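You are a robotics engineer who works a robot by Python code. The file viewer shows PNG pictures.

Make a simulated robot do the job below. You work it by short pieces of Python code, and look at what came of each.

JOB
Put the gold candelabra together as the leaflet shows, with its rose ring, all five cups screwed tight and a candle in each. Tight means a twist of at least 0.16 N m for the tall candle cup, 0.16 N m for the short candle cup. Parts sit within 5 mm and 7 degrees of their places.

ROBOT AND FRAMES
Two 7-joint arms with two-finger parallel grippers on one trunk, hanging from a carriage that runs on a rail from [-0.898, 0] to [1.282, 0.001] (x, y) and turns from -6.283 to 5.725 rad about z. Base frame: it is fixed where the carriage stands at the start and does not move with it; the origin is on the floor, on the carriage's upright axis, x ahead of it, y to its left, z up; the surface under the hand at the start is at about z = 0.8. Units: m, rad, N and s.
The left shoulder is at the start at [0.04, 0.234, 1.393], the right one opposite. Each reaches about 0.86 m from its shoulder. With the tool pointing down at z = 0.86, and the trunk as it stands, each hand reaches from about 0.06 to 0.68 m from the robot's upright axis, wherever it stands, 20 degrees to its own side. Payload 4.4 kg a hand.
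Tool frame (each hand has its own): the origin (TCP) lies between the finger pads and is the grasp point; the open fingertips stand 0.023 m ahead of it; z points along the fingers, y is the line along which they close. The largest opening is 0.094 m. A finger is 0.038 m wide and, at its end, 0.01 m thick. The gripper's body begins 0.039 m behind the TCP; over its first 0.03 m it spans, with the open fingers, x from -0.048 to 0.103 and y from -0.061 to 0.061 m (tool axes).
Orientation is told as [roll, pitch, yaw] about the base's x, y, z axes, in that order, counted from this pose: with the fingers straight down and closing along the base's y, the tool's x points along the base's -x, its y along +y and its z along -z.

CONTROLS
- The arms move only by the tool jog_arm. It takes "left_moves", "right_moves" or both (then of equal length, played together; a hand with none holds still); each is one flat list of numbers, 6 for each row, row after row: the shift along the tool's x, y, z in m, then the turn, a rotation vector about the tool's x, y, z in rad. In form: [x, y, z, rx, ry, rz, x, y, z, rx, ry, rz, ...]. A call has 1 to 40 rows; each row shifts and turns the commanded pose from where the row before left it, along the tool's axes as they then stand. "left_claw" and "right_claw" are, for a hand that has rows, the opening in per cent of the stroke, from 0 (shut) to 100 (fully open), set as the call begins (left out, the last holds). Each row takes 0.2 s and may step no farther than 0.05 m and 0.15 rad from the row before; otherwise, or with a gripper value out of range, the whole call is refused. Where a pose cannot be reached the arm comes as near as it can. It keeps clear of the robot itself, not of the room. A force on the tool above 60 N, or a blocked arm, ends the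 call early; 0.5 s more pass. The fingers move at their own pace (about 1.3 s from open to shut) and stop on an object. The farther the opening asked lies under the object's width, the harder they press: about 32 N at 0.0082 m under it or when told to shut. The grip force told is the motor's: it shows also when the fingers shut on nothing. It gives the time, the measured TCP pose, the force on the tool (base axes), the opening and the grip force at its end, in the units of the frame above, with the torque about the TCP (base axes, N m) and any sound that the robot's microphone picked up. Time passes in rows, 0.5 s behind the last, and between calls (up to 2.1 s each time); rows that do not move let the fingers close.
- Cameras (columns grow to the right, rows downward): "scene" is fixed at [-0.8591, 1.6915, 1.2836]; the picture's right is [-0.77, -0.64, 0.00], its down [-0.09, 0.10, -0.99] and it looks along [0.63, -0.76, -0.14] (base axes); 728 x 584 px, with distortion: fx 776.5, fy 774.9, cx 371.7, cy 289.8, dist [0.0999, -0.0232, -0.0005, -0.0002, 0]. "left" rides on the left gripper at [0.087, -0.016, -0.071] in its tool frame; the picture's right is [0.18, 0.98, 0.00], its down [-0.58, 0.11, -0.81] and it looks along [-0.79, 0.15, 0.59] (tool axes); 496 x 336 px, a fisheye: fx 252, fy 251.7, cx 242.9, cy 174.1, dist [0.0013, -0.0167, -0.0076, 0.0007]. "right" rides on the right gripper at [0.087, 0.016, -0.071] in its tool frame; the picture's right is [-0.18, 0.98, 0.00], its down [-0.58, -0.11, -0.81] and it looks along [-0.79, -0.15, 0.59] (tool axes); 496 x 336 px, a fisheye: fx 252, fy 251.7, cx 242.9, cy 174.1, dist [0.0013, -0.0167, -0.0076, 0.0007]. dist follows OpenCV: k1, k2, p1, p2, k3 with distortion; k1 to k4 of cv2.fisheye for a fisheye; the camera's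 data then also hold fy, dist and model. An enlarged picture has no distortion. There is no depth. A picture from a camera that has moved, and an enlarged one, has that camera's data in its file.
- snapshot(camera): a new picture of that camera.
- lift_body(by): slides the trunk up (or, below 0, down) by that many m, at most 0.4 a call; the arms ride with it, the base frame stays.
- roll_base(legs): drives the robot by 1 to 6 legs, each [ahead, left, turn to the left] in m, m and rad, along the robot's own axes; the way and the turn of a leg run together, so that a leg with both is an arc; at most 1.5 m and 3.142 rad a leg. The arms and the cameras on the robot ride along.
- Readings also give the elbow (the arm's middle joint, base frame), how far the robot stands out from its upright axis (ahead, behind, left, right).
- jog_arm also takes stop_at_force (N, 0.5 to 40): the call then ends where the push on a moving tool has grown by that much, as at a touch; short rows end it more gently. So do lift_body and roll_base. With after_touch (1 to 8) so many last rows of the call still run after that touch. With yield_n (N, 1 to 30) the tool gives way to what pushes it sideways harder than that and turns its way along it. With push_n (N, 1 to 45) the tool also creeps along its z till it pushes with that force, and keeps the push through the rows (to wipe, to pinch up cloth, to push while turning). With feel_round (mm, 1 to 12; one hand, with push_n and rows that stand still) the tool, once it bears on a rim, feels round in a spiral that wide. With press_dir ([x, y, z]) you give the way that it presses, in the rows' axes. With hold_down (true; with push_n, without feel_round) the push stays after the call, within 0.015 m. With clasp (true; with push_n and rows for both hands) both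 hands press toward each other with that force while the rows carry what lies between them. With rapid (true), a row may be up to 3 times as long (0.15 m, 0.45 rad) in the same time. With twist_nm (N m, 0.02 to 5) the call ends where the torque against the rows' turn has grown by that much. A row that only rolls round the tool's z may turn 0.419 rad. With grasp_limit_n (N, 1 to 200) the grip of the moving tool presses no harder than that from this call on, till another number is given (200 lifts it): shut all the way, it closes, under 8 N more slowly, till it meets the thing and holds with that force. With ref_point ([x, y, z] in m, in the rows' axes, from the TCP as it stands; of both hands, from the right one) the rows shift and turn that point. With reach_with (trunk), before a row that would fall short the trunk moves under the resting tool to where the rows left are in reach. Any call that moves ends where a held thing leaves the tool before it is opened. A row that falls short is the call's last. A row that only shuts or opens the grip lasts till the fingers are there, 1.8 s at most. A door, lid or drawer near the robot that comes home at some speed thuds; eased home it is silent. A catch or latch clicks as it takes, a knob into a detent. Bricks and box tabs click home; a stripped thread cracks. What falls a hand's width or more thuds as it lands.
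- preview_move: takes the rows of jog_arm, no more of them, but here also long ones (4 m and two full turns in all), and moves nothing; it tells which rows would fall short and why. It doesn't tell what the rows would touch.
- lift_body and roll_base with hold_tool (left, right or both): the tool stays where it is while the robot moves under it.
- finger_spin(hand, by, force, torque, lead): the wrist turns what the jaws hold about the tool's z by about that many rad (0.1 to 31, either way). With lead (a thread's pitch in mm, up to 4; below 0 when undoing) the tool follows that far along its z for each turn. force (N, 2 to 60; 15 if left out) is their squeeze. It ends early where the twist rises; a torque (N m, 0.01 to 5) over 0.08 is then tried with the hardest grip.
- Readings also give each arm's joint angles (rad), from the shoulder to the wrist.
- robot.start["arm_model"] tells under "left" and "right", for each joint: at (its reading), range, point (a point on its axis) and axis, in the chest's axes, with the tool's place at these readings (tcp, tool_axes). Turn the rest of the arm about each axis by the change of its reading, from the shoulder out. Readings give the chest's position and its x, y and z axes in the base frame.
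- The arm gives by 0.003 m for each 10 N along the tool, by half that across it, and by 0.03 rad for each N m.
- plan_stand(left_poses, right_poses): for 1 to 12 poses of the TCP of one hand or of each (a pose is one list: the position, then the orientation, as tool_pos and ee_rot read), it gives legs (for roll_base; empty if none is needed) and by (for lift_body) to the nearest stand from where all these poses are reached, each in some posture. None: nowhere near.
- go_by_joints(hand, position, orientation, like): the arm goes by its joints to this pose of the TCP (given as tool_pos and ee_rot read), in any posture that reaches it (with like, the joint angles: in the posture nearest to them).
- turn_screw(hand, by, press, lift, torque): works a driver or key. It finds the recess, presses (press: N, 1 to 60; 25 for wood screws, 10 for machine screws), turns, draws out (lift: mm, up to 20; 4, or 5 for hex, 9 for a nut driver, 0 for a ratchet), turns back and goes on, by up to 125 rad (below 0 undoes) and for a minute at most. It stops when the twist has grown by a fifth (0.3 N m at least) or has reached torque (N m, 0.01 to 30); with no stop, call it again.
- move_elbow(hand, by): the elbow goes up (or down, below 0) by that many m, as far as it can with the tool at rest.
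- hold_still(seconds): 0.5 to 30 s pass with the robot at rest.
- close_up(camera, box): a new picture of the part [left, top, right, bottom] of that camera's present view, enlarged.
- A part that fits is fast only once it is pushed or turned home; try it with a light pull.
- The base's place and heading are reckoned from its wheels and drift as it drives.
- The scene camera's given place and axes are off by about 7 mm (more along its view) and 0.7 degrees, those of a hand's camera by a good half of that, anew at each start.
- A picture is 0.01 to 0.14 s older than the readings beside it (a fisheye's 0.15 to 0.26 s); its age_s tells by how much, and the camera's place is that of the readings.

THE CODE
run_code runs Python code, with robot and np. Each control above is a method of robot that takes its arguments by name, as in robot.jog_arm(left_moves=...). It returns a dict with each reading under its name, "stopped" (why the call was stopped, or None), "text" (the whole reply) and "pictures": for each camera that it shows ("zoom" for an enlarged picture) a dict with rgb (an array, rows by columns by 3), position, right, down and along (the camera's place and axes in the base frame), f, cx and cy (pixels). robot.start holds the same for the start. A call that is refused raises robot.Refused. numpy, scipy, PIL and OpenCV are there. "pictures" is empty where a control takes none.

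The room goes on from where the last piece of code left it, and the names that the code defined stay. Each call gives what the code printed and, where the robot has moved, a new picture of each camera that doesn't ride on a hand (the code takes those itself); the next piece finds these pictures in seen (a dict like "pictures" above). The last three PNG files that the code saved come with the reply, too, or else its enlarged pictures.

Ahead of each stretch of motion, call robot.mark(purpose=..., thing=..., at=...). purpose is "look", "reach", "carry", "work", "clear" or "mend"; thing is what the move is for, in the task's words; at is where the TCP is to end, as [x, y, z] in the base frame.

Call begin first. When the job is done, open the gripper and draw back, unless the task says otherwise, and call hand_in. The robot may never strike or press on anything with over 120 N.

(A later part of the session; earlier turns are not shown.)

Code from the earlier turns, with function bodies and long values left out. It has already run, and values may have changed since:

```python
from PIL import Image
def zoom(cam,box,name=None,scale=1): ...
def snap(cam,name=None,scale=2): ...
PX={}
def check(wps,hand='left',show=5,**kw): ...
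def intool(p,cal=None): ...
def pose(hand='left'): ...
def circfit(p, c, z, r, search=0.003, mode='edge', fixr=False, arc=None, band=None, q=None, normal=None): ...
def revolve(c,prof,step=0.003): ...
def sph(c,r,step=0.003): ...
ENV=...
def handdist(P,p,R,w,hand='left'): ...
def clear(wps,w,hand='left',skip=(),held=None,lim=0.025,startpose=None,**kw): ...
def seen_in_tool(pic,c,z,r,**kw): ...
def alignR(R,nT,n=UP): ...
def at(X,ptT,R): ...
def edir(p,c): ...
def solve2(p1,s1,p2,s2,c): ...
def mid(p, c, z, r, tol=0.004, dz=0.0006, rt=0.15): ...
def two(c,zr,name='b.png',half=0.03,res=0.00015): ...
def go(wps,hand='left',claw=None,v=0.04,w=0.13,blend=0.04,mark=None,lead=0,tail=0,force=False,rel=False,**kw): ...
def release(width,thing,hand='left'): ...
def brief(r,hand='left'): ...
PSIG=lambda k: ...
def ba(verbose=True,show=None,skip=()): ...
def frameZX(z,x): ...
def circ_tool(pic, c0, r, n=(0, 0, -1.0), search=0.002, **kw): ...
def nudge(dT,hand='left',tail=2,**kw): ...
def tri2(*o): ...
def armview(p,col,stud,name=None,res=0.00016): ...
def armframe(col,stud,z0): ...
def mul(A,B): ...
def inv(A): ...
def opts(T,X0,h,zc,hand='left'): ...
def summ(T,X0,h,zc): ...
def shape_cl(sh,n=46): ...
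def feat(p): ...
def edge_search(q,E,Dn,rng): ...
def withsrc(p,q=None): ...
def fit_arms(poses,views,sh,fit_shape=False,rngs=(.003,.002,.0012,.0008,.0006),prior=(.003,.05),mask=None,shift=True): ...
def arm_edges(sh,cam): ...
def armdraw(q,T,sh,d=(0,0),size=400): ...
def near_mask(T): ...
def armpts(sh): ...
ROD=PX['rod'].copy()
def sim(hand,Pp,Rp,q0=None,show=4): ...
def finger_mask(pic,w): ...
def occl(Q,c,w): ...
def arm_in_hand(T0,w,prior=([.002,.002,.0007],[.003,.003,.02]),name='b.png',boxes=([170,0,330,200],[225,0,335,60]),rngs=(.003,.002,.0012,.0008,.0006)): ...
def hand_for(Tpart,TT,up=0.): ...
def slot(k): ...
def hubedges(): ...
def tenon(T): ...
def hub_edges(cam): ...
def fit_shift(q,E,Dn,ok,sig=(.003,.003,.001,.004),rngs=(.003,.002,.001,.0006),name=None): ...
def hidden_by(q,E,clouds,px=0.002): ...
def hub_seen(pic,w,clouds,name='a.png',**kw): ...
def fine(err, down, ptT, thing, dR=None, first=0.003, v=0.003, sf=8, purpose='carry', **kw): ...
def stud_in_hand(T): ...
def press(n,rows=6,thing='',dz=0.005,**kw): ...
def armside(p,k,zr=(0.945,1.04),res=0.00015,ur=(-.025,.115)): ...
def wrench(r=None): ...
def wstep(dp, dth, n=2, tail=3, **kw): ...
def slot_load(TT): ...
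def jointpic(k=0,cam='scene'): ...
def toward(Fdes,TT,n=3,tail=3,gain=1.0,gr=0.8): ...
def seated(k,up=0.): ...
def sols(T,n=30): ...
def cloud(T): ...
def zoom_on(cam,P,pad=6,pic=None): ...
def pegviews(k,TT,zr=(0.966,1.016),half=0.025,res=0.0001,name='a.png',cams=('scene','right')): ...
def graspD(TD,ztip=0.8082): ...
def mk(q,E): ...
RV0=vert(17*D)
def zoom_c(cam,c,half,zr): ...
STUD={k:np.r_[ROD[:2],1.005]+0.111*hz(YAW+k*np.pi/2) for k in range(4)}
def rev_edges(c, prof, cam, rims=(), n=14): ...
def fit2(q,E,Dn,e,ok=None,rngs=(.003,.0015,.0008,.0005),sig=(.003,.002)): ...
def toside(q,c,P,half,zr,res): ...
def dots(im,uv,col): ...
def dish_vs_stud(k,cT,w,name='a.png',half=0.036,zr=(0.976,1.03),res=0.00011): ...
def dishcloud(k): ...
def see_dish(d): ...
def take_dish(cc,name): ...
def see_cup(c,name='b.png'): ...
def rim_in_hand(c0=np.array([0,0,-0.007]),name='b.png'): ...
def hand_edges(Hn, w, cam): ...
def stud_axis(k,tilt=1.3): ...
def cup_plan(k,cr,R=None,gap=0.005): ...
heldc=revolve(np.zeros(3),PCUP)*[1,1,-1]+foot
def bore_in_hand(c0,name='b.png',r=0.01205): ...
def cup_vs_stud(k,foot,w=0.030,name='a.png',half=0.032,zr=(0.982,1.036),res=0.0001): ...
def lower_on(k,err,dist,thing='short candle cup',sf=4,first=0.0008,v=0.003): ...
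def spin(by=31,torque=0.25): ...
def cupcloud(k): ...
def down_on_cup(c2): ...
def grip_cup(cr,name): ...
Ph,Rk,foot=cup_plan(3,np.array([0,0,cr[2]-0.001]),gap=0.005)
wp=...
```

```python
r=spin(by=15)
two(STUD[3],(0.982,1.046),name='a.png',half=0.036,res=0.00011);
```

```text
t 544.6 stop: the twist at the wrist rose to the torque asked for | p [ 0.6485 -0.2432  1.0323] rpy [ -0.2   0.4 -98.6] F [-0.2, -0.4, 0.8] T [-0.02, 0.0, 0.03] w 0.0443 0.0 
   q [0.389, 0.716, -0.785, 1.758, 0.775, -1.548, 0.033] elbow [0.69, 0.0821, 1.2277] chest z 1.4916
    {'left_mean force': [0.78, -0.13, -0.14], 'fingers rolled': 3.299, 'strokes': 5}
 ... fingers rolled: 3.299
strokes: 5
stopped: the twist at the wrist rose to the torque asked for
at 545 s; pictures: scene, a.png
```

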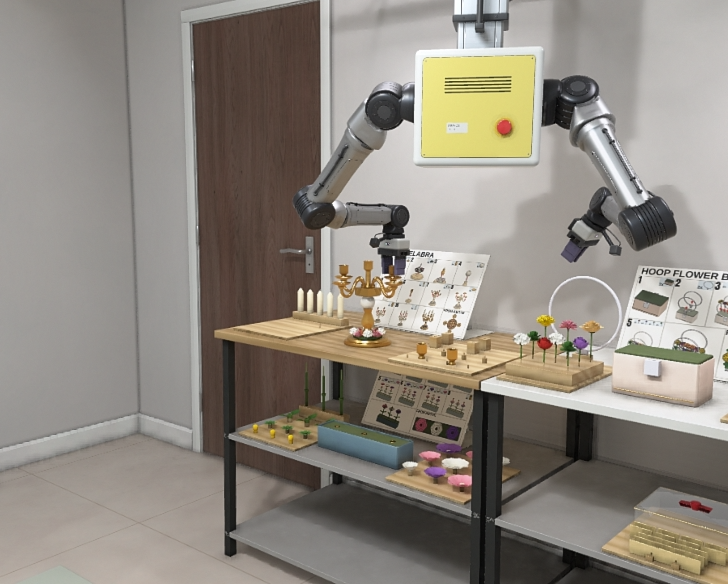

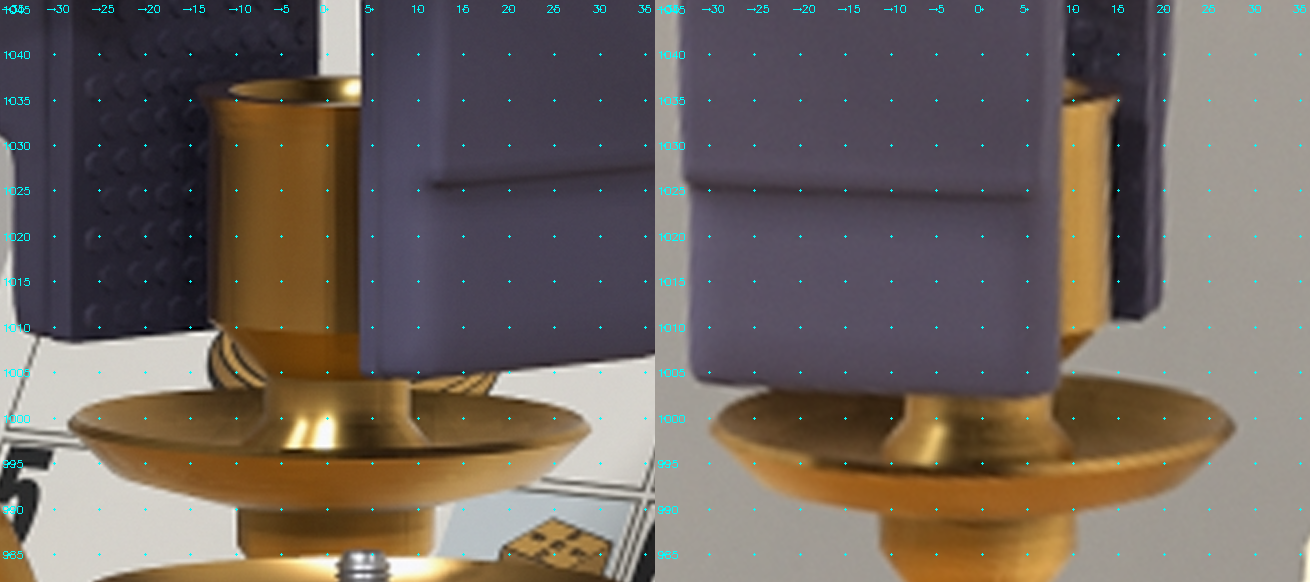

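```python
Image.fromarray(snap('left')['rgb']).resize((992,672)).save('c.png')
p0,R0=pose(); c=np.r_[STUD[3][:2],1.0362]; ct=R0.T@(c-p0); print(ct)
zc=zoom('left',[170,100,310,240]); q=intool(zc); cc,rr,_=circfit(zc,ct,ct[2],0.0122,q=q,normal=(0,0,-1.),band=0.0004,search=0.005); print(cc,rr)
def survey():
    for nm,c,z,r_ in [('tall',ROD,1.043,0.0145),('ball',ROD,0.93,None),('seat0',STUD[0],0.988,0.0108),('seat1',STUD[1],0.988,0.0108),('seat2',STUD[2],0.988,0.0108),('seat3',STUD[3],0.988,0.0108)]:
        if r_ is None: continue
        c=np.r_[c[:2],z]; qs=[zoom_c(cam,c,0.03,(z-.02,z+.02)) for cam in ('scene','right')]; m=[mid(q_,c,z,r_,tol=0.005,dz=0.0007,rt=0.05) for q_ in qs]
        print(nm,np.round(np.array(m)*1000,2).tolist(),np.round(solve2(qs[0],m[0][0],qs[1],m[1][0],c)[:2]*1000,1))
survey()
```

```text
[-0.0022  0.008  -0.0039]
[-0.0052  0.0042 -0.0039] 0.0123268
tall [[0.12, 14.5], [-0.68, 14.4]] [-0.6  0.6]
seat0 [[0.3, 10.74], [0.45, 10.84]] [ 0.  -0.5]
seat1 [[-0.23, 11.19], [0.07, 10.71]] [0.3 0. ]
seat2 [[-0.38, 10.81], [3.17, 11.34]] [ 2.5 -2.6]
seat3 [[0.9, 10.91], [-0.55, 10.74]] [-1.5  0.4]
at 545 s; pictures: c.png
```

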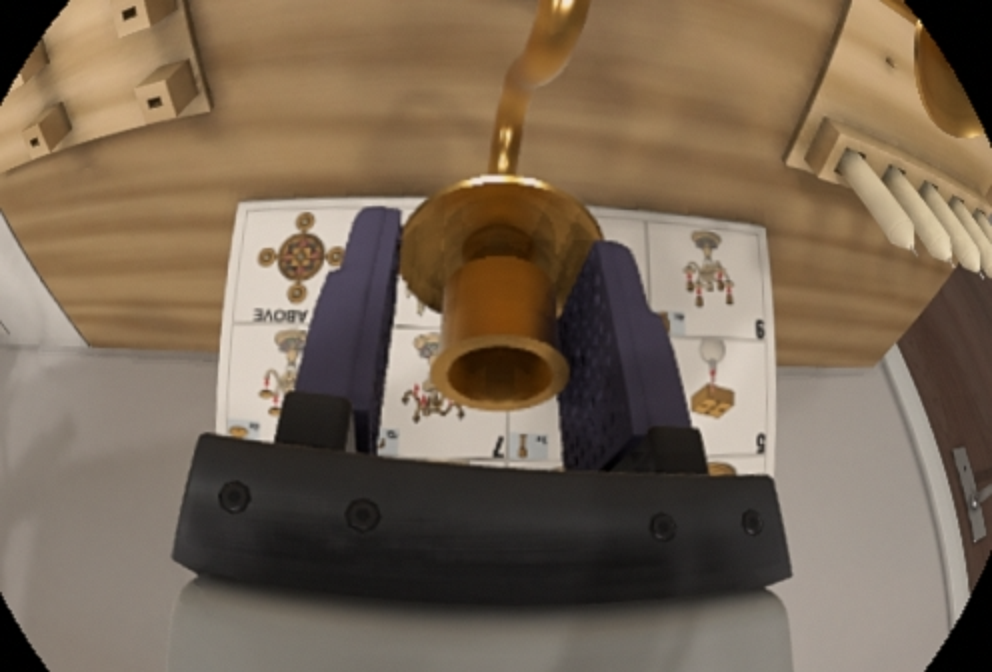

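```python
ENV['top3']=cupcloud(3); c_=PX['cup1']; p0,R0=pose(); dy=R0@[0,0.0035,0]
wp=[(p0+dy+[0,0,0.012],R0),(p0+dy+[0,0,0.08],R0),(np.array([0.52,-0.15,1.11]),None),(np.array([0.40,-0.055,1.02]),RV0),(np.r_[c_[:2],0.94],RV0),(np.r_[c_[:2],c_[2]+0.032],RV0)]
clear(wp[1:],0.044,lim=0.04,startpose=wp[0]); clear([(c_-[0,0,0.007],RV0)],0.044,startpose=wp[-1],lim=0.04); check(wp+[(c_-[0,0,0.007],RV0)],show=0)
r=go(wp,mark=('reach','short candle cup'),tail=2)
cc,c2=see_cup(c_)
```

```text
clear(mm) of 69: {'top3': (1.5, 'f+', 2), 'cup1': (10.8, 'f-', 68), 'armC': (20.1, 'f+', 0), 'pan3': (20.1, 'f+', 0)}
clear(mm) of 8: {'cup1': (6.0, 'f-', 6), 'table': (21.6, '', 7)}
forearm clearance (0.099, 'tall', 0)
17 every row is in reach
t 548.3 stop:  | p [ 0.39   -0.0384  0.8832] rpy [  -0.    -0.1 -162.8] F [-0.4, -0.6, -0.1] T [-0.01, -0.02, -0.02] w 0.0443 0.0 
   q [0.07, 0.656, -1.41, 1.885, 0.178, -1.246, -0.407] elbow [0.6142, 0.1579, 1.1755] chest z 1.4916
    {'left_mean force': [-0.25, 0.17, -0.35]}
   off aim mm [1.5 1.  0.6] mrad [0.3 1.5 3. ]
cup rim in tool [-0.0028  0.002   0.0326] 0.016 by size [-0.0028  0.0021  0.0326] by map [-0.0017  0.0005  0.0326]
at 548 s; pictures: scene, b.png
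```

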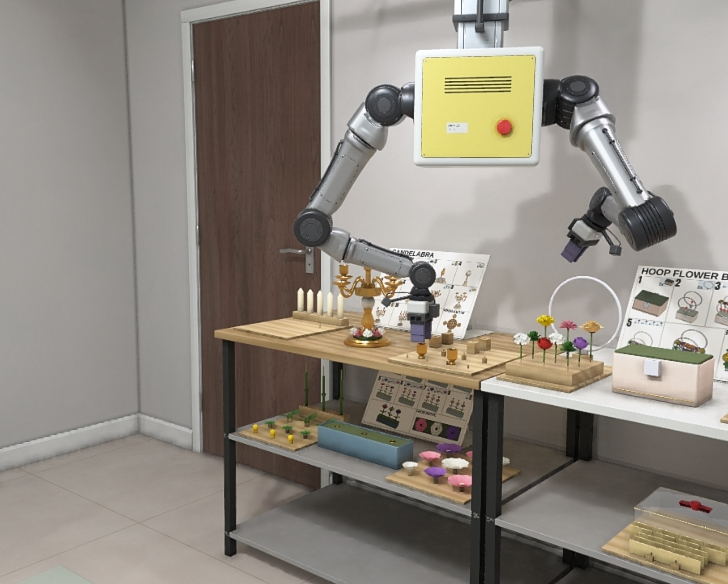

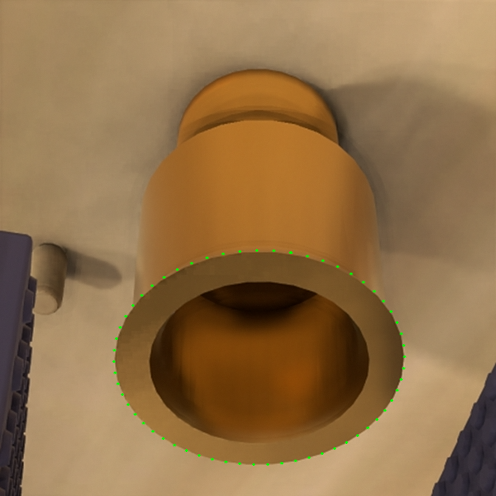

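```python
cr=down_on_cup(c2+[0.0006,-0.0002,0]); assert np.abs(cr[:2]).max()<0.003
cr=grip_cup(cr,'cup1')
Ph,Rk,foot=cup_plan(1,np.array([cr[0]+0.001,0,cr[2]-0.001]),gap=0.005)
p0,R0=pose()
wp=[(p0+[0,0,0.09],RV0),(np.array([0.44,-0.03,1.07]),RV0),(np.array([0.61,-0.025,1.10]),None),(Ph+[-0.008,0,0.04],Rk),(Ph,Rk)]
clear(wp,0.032,held=heldc,lim=0.04); check(wp,show=0)
```

```text
t 549.6 stop:  | p [ 0.3879 -0.0416  0.8441] rpy [  -0.1   -0.  -162.9] F [0.7, 0.0, 0.1] T [0.01, 0.0, -0.03] w 0.0443 0.2 
   q [0.068, 0.604, -1.412, 1.733, 0.173, -1.15, -0.424] elbow [0.5997, 0.1538, 1.1663] chest z 1.4916
    {'left_mean force': [0.04, 0.02, -0.25]}
   off aim mm [-0.5 -0.7  0. ] mrad [1.4 1.1 2.4]
rim in hand mm [-1.25 -0.73 -6.3 ]
t 550.6 stop:  | p [ 0.3876 -0.0405  0.8449] rpy [  -0.1   -0.1 -163.1] F [0.1, -0.2, -0.1] T [-0.02, 0.02, -0.02] w 0.0291 24.2 
   q [0.066, 0.604, -1.415, 1.735, 0.169, -1.15, -0.426] elbow [0.6004, 0.1518, 1.1681] chest z 1.4916
bore in hand mm [-0.07 -0.07 -6.3 ] 12.05
rim by size [-1.2   0.15 -5.54]
clear(mm) of 66: {'held/armB': (4.2, '', 65), 'held/pan1': (9.8, '', 65), 'armB': (20.4, 'f+', 65), 'pan1': (21.8, 'f-', 65), 'table': (22.8, '', 0)}
forearm clearance (0.107, 'pan2', 0)
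15 every row is in reach
at 551 s; pictures: scene, b.png
```

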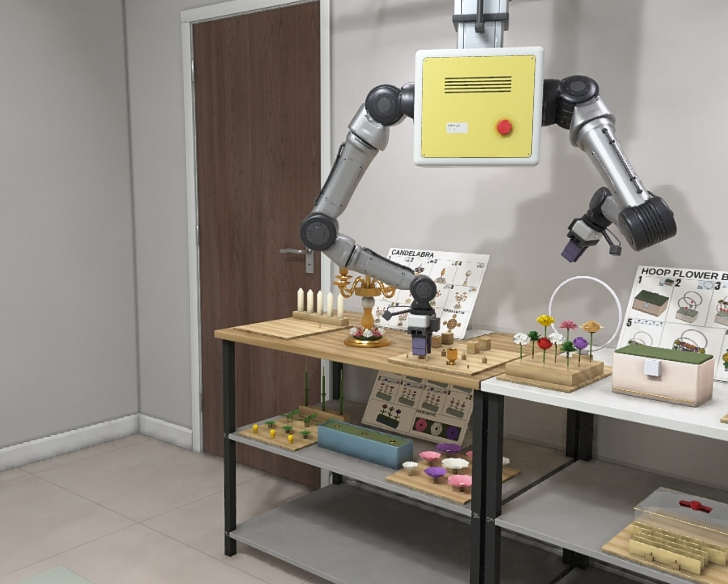

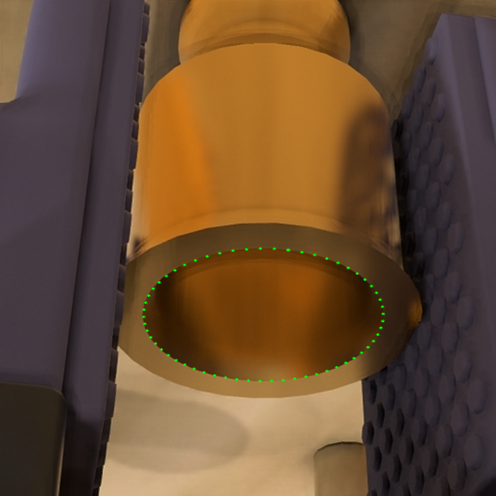

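```python
r=go(wp,mark=('carry','short candle cup'),tail=2)
err=cup_vs_stud(1,foot)
```

```text
t 554.4 stop:  | p [ 0.6784 -0.0266  1.0458] rpy [   1.1   -0.4 -163.2] F [-0.2, -0.1, -0.6] T [-0.02, 0.01, -0.01] w 0.0294 24.2 
   q [0.269, 1.386, -1.145, 2.133, 0.846, -0.979, -0.88] elbow [0.7587, 0.2293, 1.4024] chest z 1.4915
    {'left_mean force': [-0.2, -0.15, -0.48]}
   off aim mm [ 1.  -1.9 -0.6] mrad [ 2.4 -0.9 -3.2]
scene [-0.745 -0.667] stud [-0.38 -0.22] cup [-1.49  0.52] rel -0.71 gap 5.1
right [ 0.359 -0.933] stud [-0.01 -0.69] cup [-2.04  1.16] rel -0.03 gap 6.2
err mm [0.69 0.3 ] by readings [ 1.  -1.7  4.4]
at 554 s; pictures: scene, a.png
```

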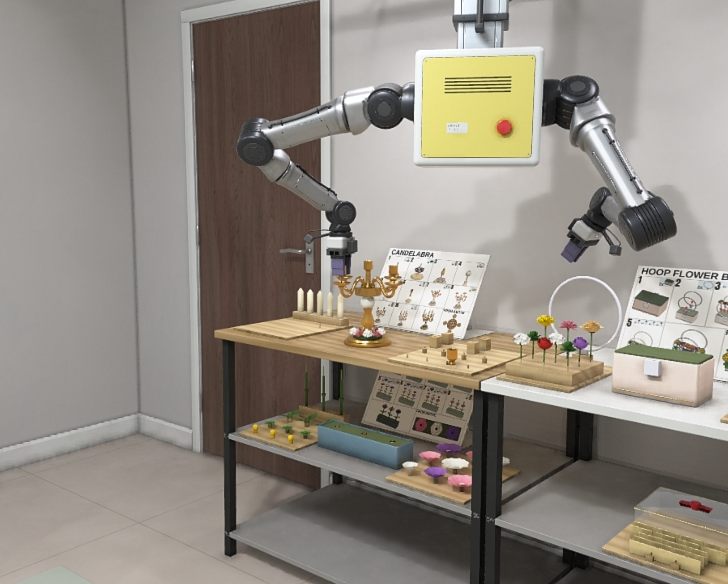

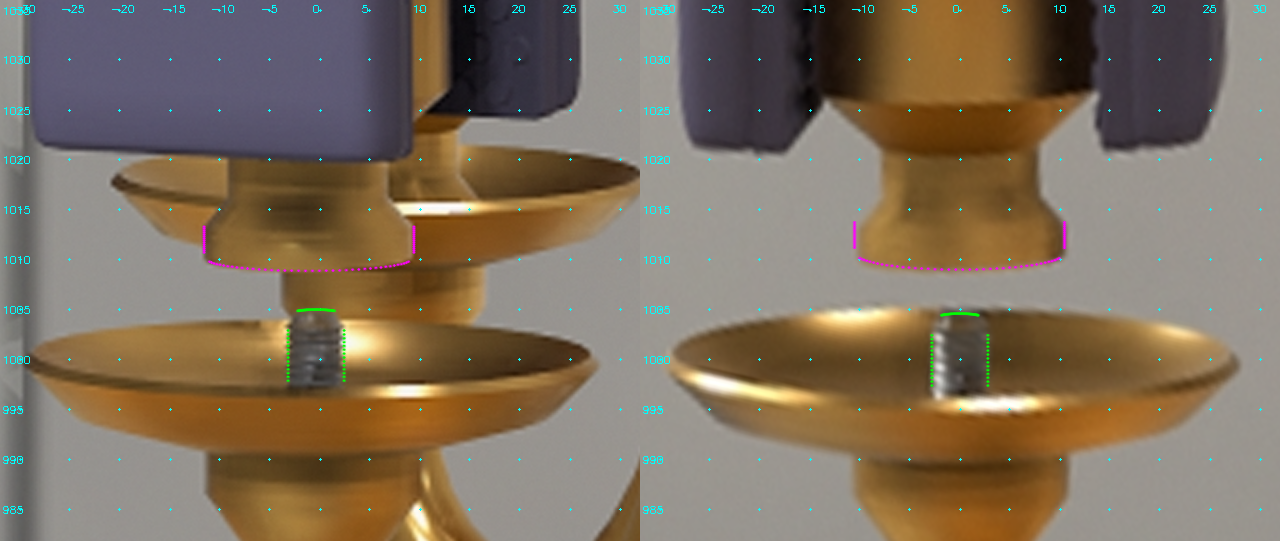

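```python
r=lower_on(1,np.array([0.0005,0.0002]),0.0175,first=0.002)
two(STUD[1],(0.982,1.036),name='a.png',half=0.032,res=0.0001);
```

```text
t 556.5 stop: stopped in row 8 (left hand): the force on the tool changed by as much as was asked; the commanded pose now lies on the row's line, as far along as the tool got | p [ 0.6776 -0.0269  1.0315] rpy [   0.9   -0.4 -163.2] F [-0.5, 0.6, 1.2] T [0.06, 0.01, 0.02] w 0.0292 23.4 
   q [0.26, 1.36, -1.152, 2.1, 0.833, -0.969, -0.885] elbow [0.758, 0.2243, 1.3921] chest z 1.4915
   off aim mm [-0.3  0.3  3.2] mrad [ 4.6 -0.6 -2. ]
at 556 s; pictures: scene, a.png
```

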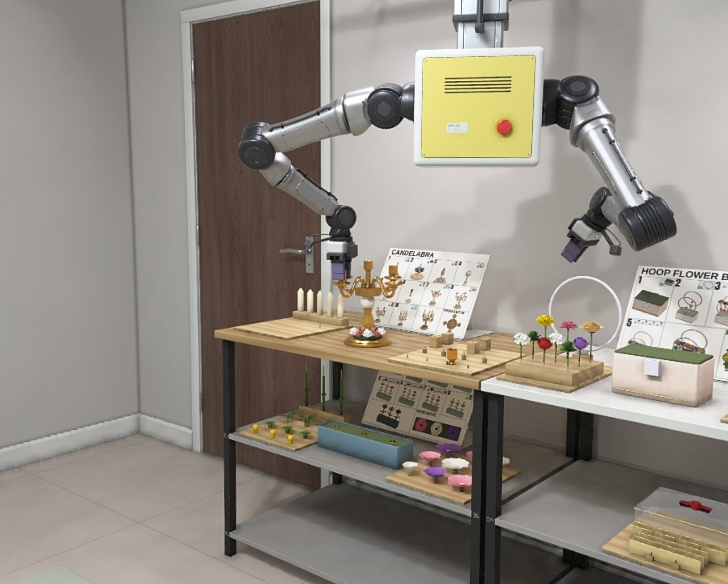

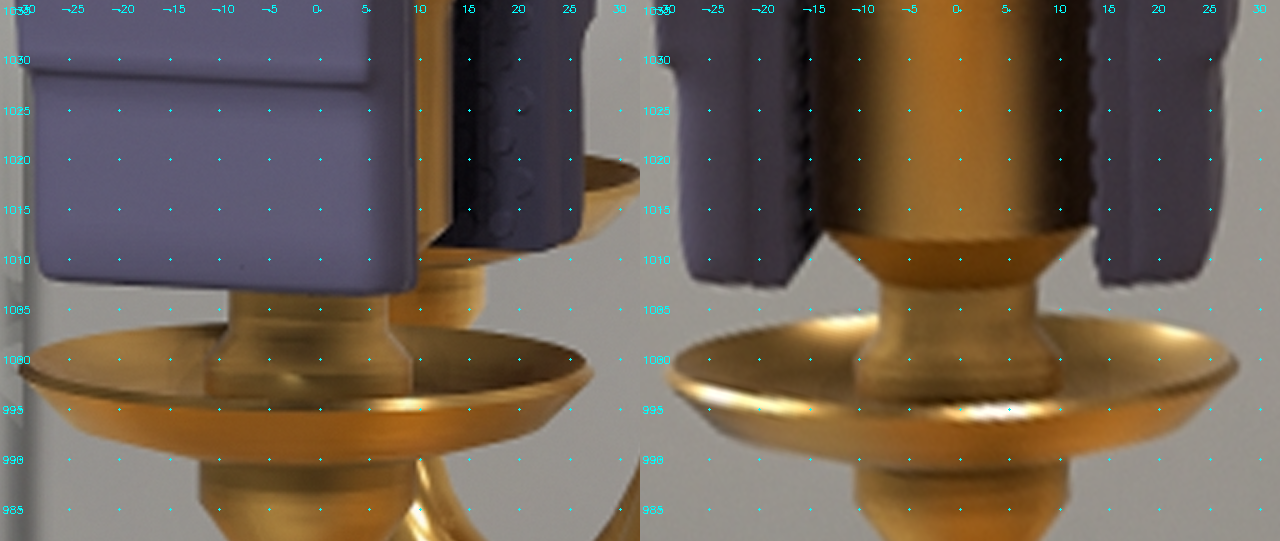

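```python
def cup_in_tool(k):
    p0,R0=pose(); ct=R0.T@(np.r_[STUD[k][:2],1.0365]-p0); zc=zoom('left',[170,100,310,240]); q=intool(zc); cc,rr,_=circfit(zc,ct,ct[2],0.0122,q=q,normal=(0,0,-1.),band=0.0004,search=0.005)
    cc,rr,_=circfit(zc,cc,cc[2],rr,q=q,normal=(0,0,-1.),band=0.0001,search=0.0003); c=q['position']+(cc-q['position'])*0.0122/rr; print('cup in tool mm',np.round(c*1000,1),'by map',np.round(ct*1000,1)); return c
r=spin(); c=cup_in_tool(1)
if r['stopped'] is None and abs(c[0]+0.001)<0.002 and abs(c[1])<0.002:
    r=spin(by=15); c=cup_in_tool(1)
two(STUD[1],(0.982,1.046),name='a.png',half=0.036,res=0.00011);
```

```text
t 617.9 stop:  | p [ 0.6795 -0.0257  1.0298] rpy [-0.   0.8 96.3] F [-0.1, 0.2, -1.1] T [0.02, 0.03, -0.03] w 0.0459 0.0 
   q [0.279, 1.353, -1.175, 2.091, 0.826, -0.969, -2.632] elbow [0.7582, 0.2233, 1.3909] chest z 1.4915
    {'left_mean force': [0.0, -0.06, -0.01], 'fingers rolled': 17.453, 'strokes': 7}
 ... fingers rolled: 17.453
strokes: 7
cup in tool mm [-0.4  0.9 -7.3] by map [-0.2  2.4 -6.7]
t 642.4 stop: the twist at the wrist rose to the torque asked for | p [ 0.6823 -0.027   1.0304] rpy [ -0.1   1.  133.1] F [0.4, 0.3, 0.0] T [-0.02, -0.03, 0.01] w 0.0444 0.1 
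   q [0.213, 1.346, -1.093, 2.087, 0.822, -0.991, -2.007] elbow [0.7556, 0.2293, 1.3915] chest z 1.4915
    {'left_mean force': [-0.65, 0.17, -0.04], 'fingers rolled': 2.653, 'strokes': 3}
 ... fingers rolled: 2.653
strokes: 3
stopped: the twist at the wrist rose to the torque asked for
cup in tool mm [-2.4  2.3 -6.5] by map [-4.4  2.9 -6.2]
at 642 s; pictures: scene, a.png
```

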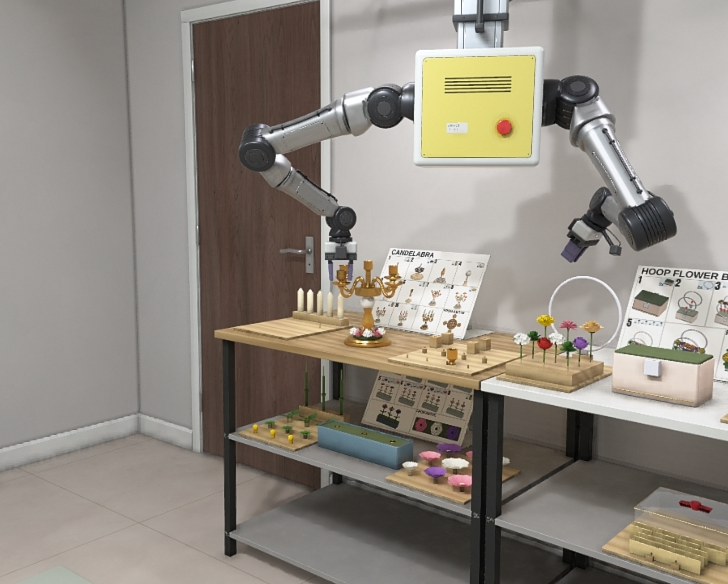

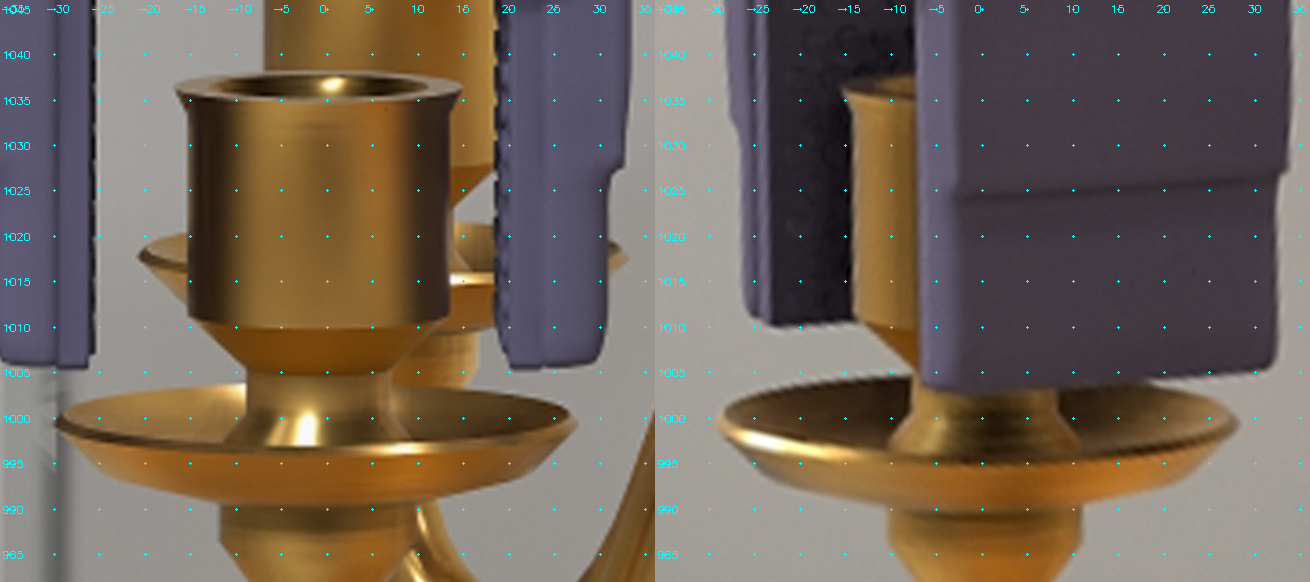

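```python
ENV['top1']=cupcloud(1); c_=PX['cup3']; p0,R0=pose(); dy=R0@[0,0.002,0]
wp=[(p0+dy+[0,0,0.012],R0),(p0+dy+[0,0,0.08],R0),(np.array([0.52,-0.025,1.09]),None),(np.array([0.32,-0.035,1.0]),RV0),(np.r_[c_[:2],0.93],RV0),(np.r_[c_[:2],c_[2]+0.032],RV0)]
clear(wp[1:],0.044,lim=0.04,startpose=wp[0]); clear([(c_-[0,0,0.007],RV0)],0.044,startpose=wp[-1],lim=0.04); check(wp+[(c_-[0,0,0.007],RV0)],show=5)
r=go(wp,mark=('reach','short candle cup'),tail=2)
cc,c2=see_cup(c_)
```

```text
clear(mm) of 73: {'top1': (5.1, 'f+', 3), 'cup3': (10.8, 'f-', 72), 'pan1': (18.1, 'f+', 0), 'armB': (21.3, 'f+', 0)}
clear(mm) of 8: {'cup3': (6.0, 'f-', 6), 'table': (21.5, '', 7)}
0 [ 0.6823 -0.027   1.0304] [ 0.21  1.35 -1.09  2.09  0.82 -0.98 -2.  ] 0.0 elbow [0.755 0.226 1.388]
5 [ 0.5981 -0.0266  1.0999] [ 0.2   1.37 -1.08  2.43  0.72 -1.23 -1.51] 0.0 elbow [0.756 0.228 1.394]
10 [ 0.4169 -0.0302  1.0436] [-0.02  0.82 -1.2   2.43  0.25 -1.64 -0.77] 0.0 elbow [0.648 0.2   1.215]
15 [ 0.2847 -0.0342  0.92  ] [-0.17  0.44 -1.28  1.95 -0.04 -1.48 -0.47] 0.0 elbow [0.516 0.189 1.144]
18 [ 0.2838 -0.0342  0.8435] [-0.15  0.38 -1.28  1.66 -0.04 -1.26 -0.47] 0.0 elbow [0.5   0.174 1.135]
forearm clearance (0.11, 'cup3', 18)
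18 every row is in reach
t 646.2 stop:  | p [ 0.2817 -0.0355  0.8805] rpy [  -0.1    0.  -162.8] F [0.5, -0.1, 0.9] T [-0.02, 0.0, -0.01] w 0.0444 0.1 
   q [-0.166, 0.412, -1.272, 1.806, -0.042, -1.37, -0.485] elbow [0.5042, 0.1866, 1.1403] chest z 1.4915
    {'left_mean force': [-0.53, -0.11, -0.02]}
   off aim mm [-2.1 -1.3 -1.9] mrad [1.7 0.1 3.1]
cup rim in tool [-0.0001  0.0016  0.0301] 0.016 by size [-0.0001  0.0016  0.0301] by map [ 0.0023 -0.0005  0.0301]
at 646 s; pictures: scene, b.png
```

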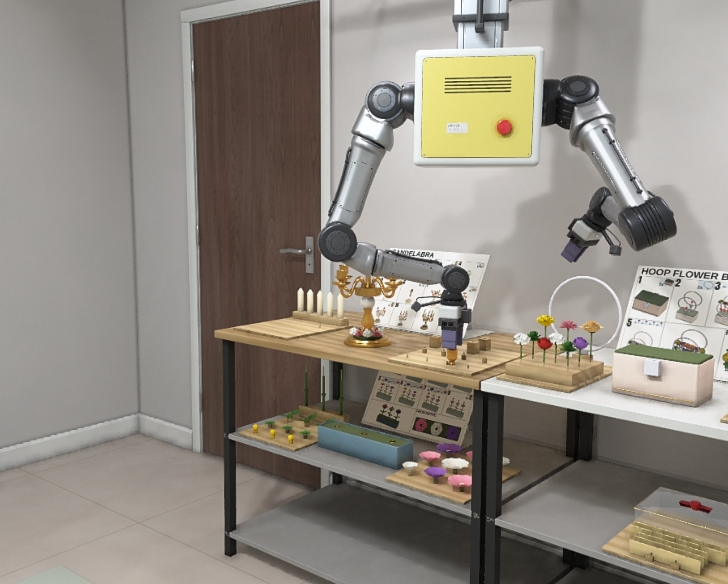

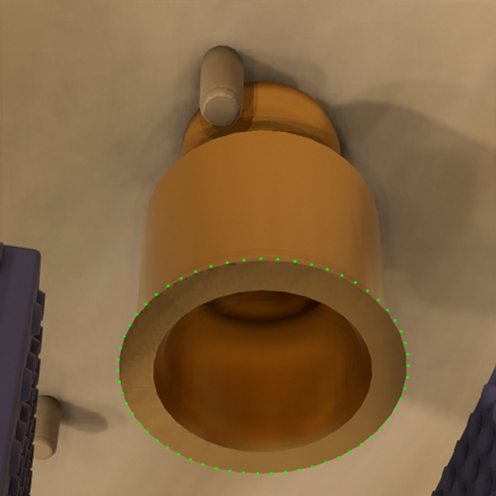

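```python
cr=down_on_cup(c2+[0.0006,-0.0004,0]); assert np.abs(cr[:2]).max()<0.003
cr=grip_cup(cr,'cup3')
Ph,Rk,foot=cup_plan(2,np.array([cr[0]+0.001,0,cr[2]-0.001]),gap=0.005)
p0,R0=pose()
wp=[(p0+[-0.003,0,0.09],RV0),(np.array([0.38,-0.07,1.05]),RV0),(Ph+[-0.04,0.015,0.05],Rk),(Ph+[0,0,0.025],Rk),(Ph,Rk)]
clear(wp,0.032,held=heldc,lim=0.05); check(wp,show=0)
```

```text
t 647.5 stop:  | p [ 0.2835 -0.035   0.8455] rpy [  -0.2    0.2 -162.9] F [0.3, -0.5, -0.6] T [-0.02, -0.03, -0.03] w 0.0444 0.0 
   q [-0.154, 0.38, -1.272, 1.669, -0.038, -1.265, -0.487] elbow [0.4987, 0.1742, 1.1386] chest z 1.4915
    {'left_mean force': [0.01, 0.05, -0.05]}
   off aim mm [0.9 1.3 1.6] mrad [ 4.4 -2.3  1.5]
rim in hand mm [-0.94 -0.57 -5.93]
t 648.9 stop:  | p [ 0.2838 -0.0347  0.8465] rpy [  -0.1    0.1 -163.2] F [0.3, -1.4, -0.1] T [-0.01, -0.01, -0.02] w 0.0288 24.6 
   q [-0.155, 0.38, -1.274, 1.669, -0.042, -1.265, -0.489] elbow [0.499, 0.174, 1.1357] chest z 1.4915
bore in hand mm [ 0.28 -0.14 -5.93] 11.98
rim by size [-1.4   0.18 -4.79]
clear(mm) of 61: {'held/armD': (4.0, '', 60), 'held/pan2': (10.2, '', 60), 'armD': (21.1, 'f+', 60), 'pan2': (22.6, 'f-', 60), 'table': (24.4, '', 0)}
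forearm clearance (0.135, 'tall', 14)
14 every row is in reach
at 649 s; pictures: scene, b.png
```

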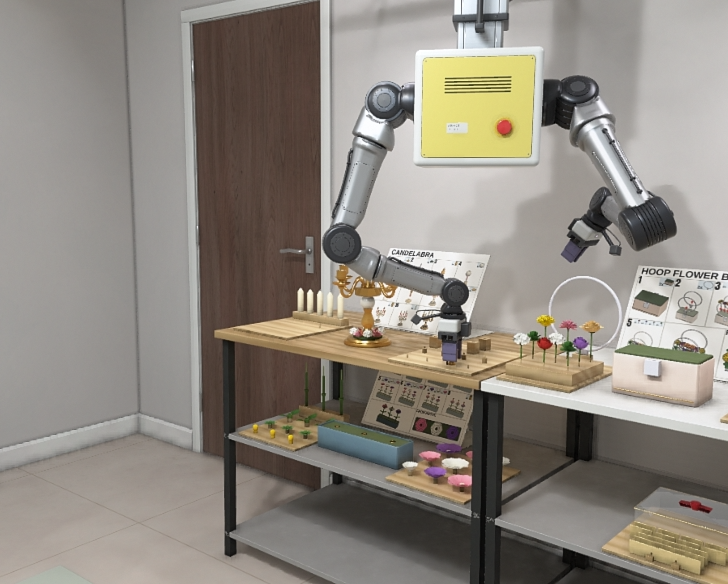

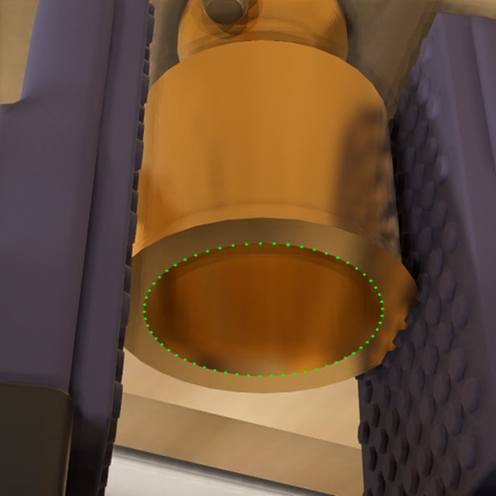

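```python
r=go(wp,mark=('carry','short candle cup'),tail=2)
err=cup_vs_stud(2,foot)
```

```text
t 652.2 stop:  | p [ 0.556  -0.1247  1.0481] rpy [   0.4    1.2 -163.1] F [-0.3, 0.4, 0.1] T [-0.01, -0.01, 0.0] w 0.0288 23.8 
   q [0.098, 0.86, -0.812, 2.211, 0.611, -1.585, -0.813] elbow [0.6796, 0.1754, 1.2342] chest z 1.4915
    {'left_mean force': [0.09, -0.07, -0.49]}
   off aim mm [0.5 0.7 0.9] mrad [ 1.6  1.  -2. ]
scene [-0.788 -0.615] stud [-0.39 -0.73] cup [-0.09 -0.51] rel -0.48 gap 6.2
right [ 0.285 -0.959] stud [-0.73 -0.49] cup [-1.09 -0.07] rel -1.03 gap 6.4
err mm [-0.19  1.02] by readings [0.4 0.8 5.9]
at 652 s; pictures: scene, a.png
```

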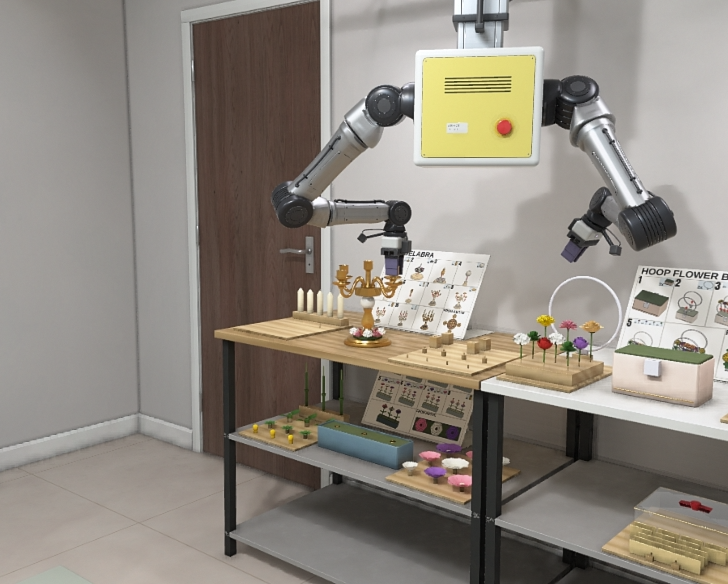

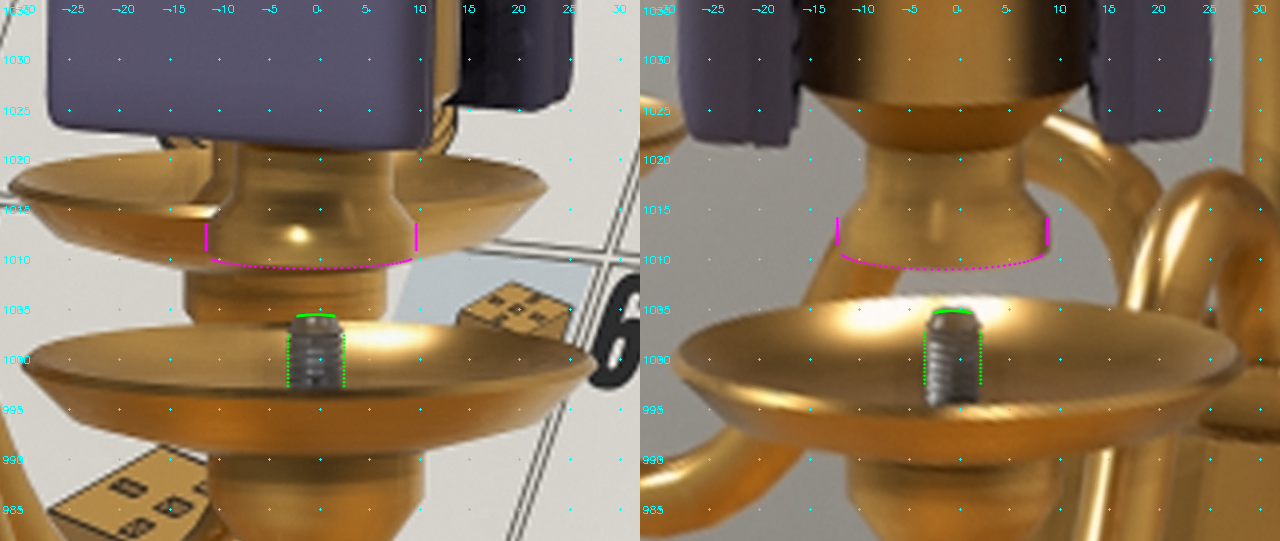

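```python
r=lower_on(2,np.array([-0.00015,0.0008]),0.018,first=0.002)
two(STUD[2],(0.982,1.036),name='a.png',half=0.032,res=0.0001);
```

```text
t 654.4 stop: stopped in row 9 (left hand): the force on the tool changed by as much as was asked; the commanded pose now lies on the row's line, as far along as the tool got | p [ 0.5555 -0.1261  1.0341] rpy [   0.2    1.  -163.1] F [-2.2, 0.0, 1.2] T [0.04, 0.13, 0.04] w 0.0287 23.9 
   q [0.091, 0.852, -0.822, 2.175, 0.599, -1.55, -0.827] elbow [0.6783, 0.1773, 1.233] chest z 1.4914
   off aim mm [-1.  -0.6  4. ] mrad [ 3.1  4.2 -1.3]
at 654 s; pictures: scene, a.png
```

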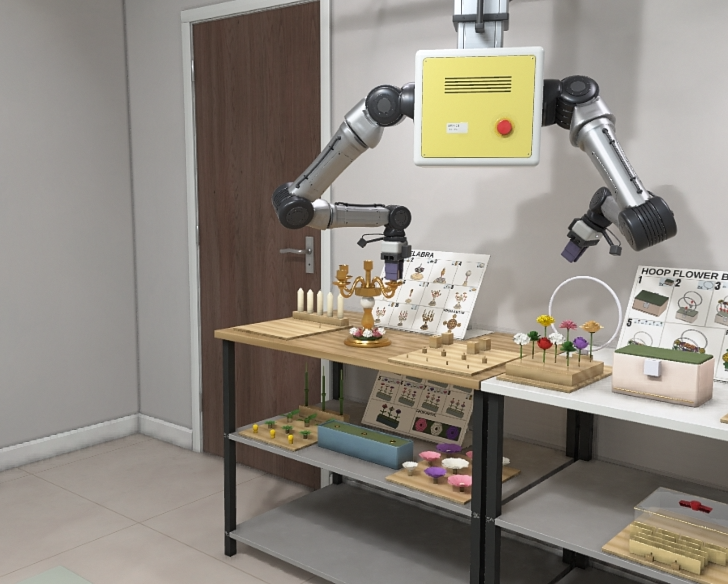

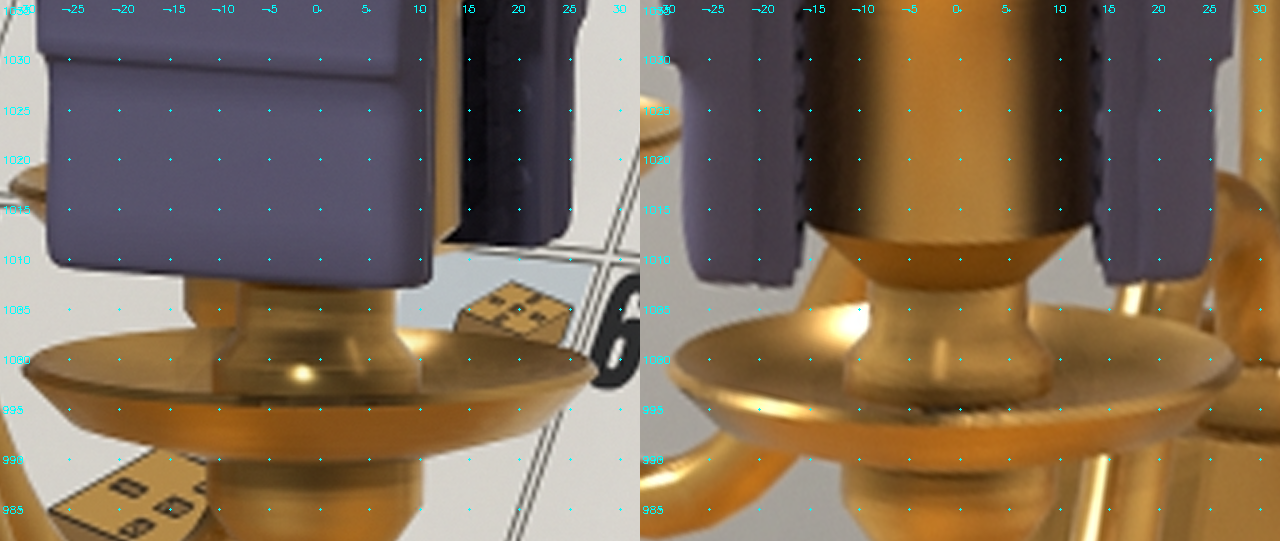

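```python
r=spin(); c=cup_in_tool(2)
if r['stopped'] is None and abs(c[0]+0.001)<0.002 and abs(c[1])<0.002:
    r=spin(by=15); c=cup_in_tool(2)
two(STUD[2],(0.982,1.046),name='a.png',half=0.036,res=0.00011);
```

```text
t 714.5 stop:  | p [ 0.5559 -0.1256  1.0286] rpy [-0.6 -0.6 47.1] F [0.0, 0.7, 0.1] T [-0.02, -0.02, 0.01] w 0.0448 0.0 
   q [0.857, 0.983, -1.787, 2.159, 0.724, -1.197, -3.011] elbow [0.7679, 0.0787, 1.3367] chest z 1.4921
    {'left_mean force': [-0.41, -0.01, -0.1], 'fingers rolled': 18.326, 'strokes': 7}
 ... fingers rolled: 18.326
strokes: 7
cup in tool mm [-0.  -0.5 -7.3] by map [-0.2 -0.2 -7.9]
t 776.2 stop: the twist at the wrist rose to the torque asked for | p [ 0.5558 -0.1193  1.0299] rpy [ -0.2   1.  169.7] F [-0.4, 0.7, 0.5] T [-0.05, 0.04, 0.02] w 0.0441 0.1 
   q [0.648, 1.007, -1.543, 2.173, 0.695, -1.278, -0.969] elbow [0.7563, 0.1098, 1.3131] chest z 1.4921
    {'left_mean force': [-0.06, 0.14, -0.31], 'fingers rolled': 7.679, 'strokes': 7}
 ... fingers rolled: 7.679
strokes: 7
stopped: the twist at the wrist rose to the torque asked for
cup in tool mm [ 0.5  4.7 -7.2] by map [ 1.5  6.2 -6.6]
at 776 s; pictures: scene, a.png
```

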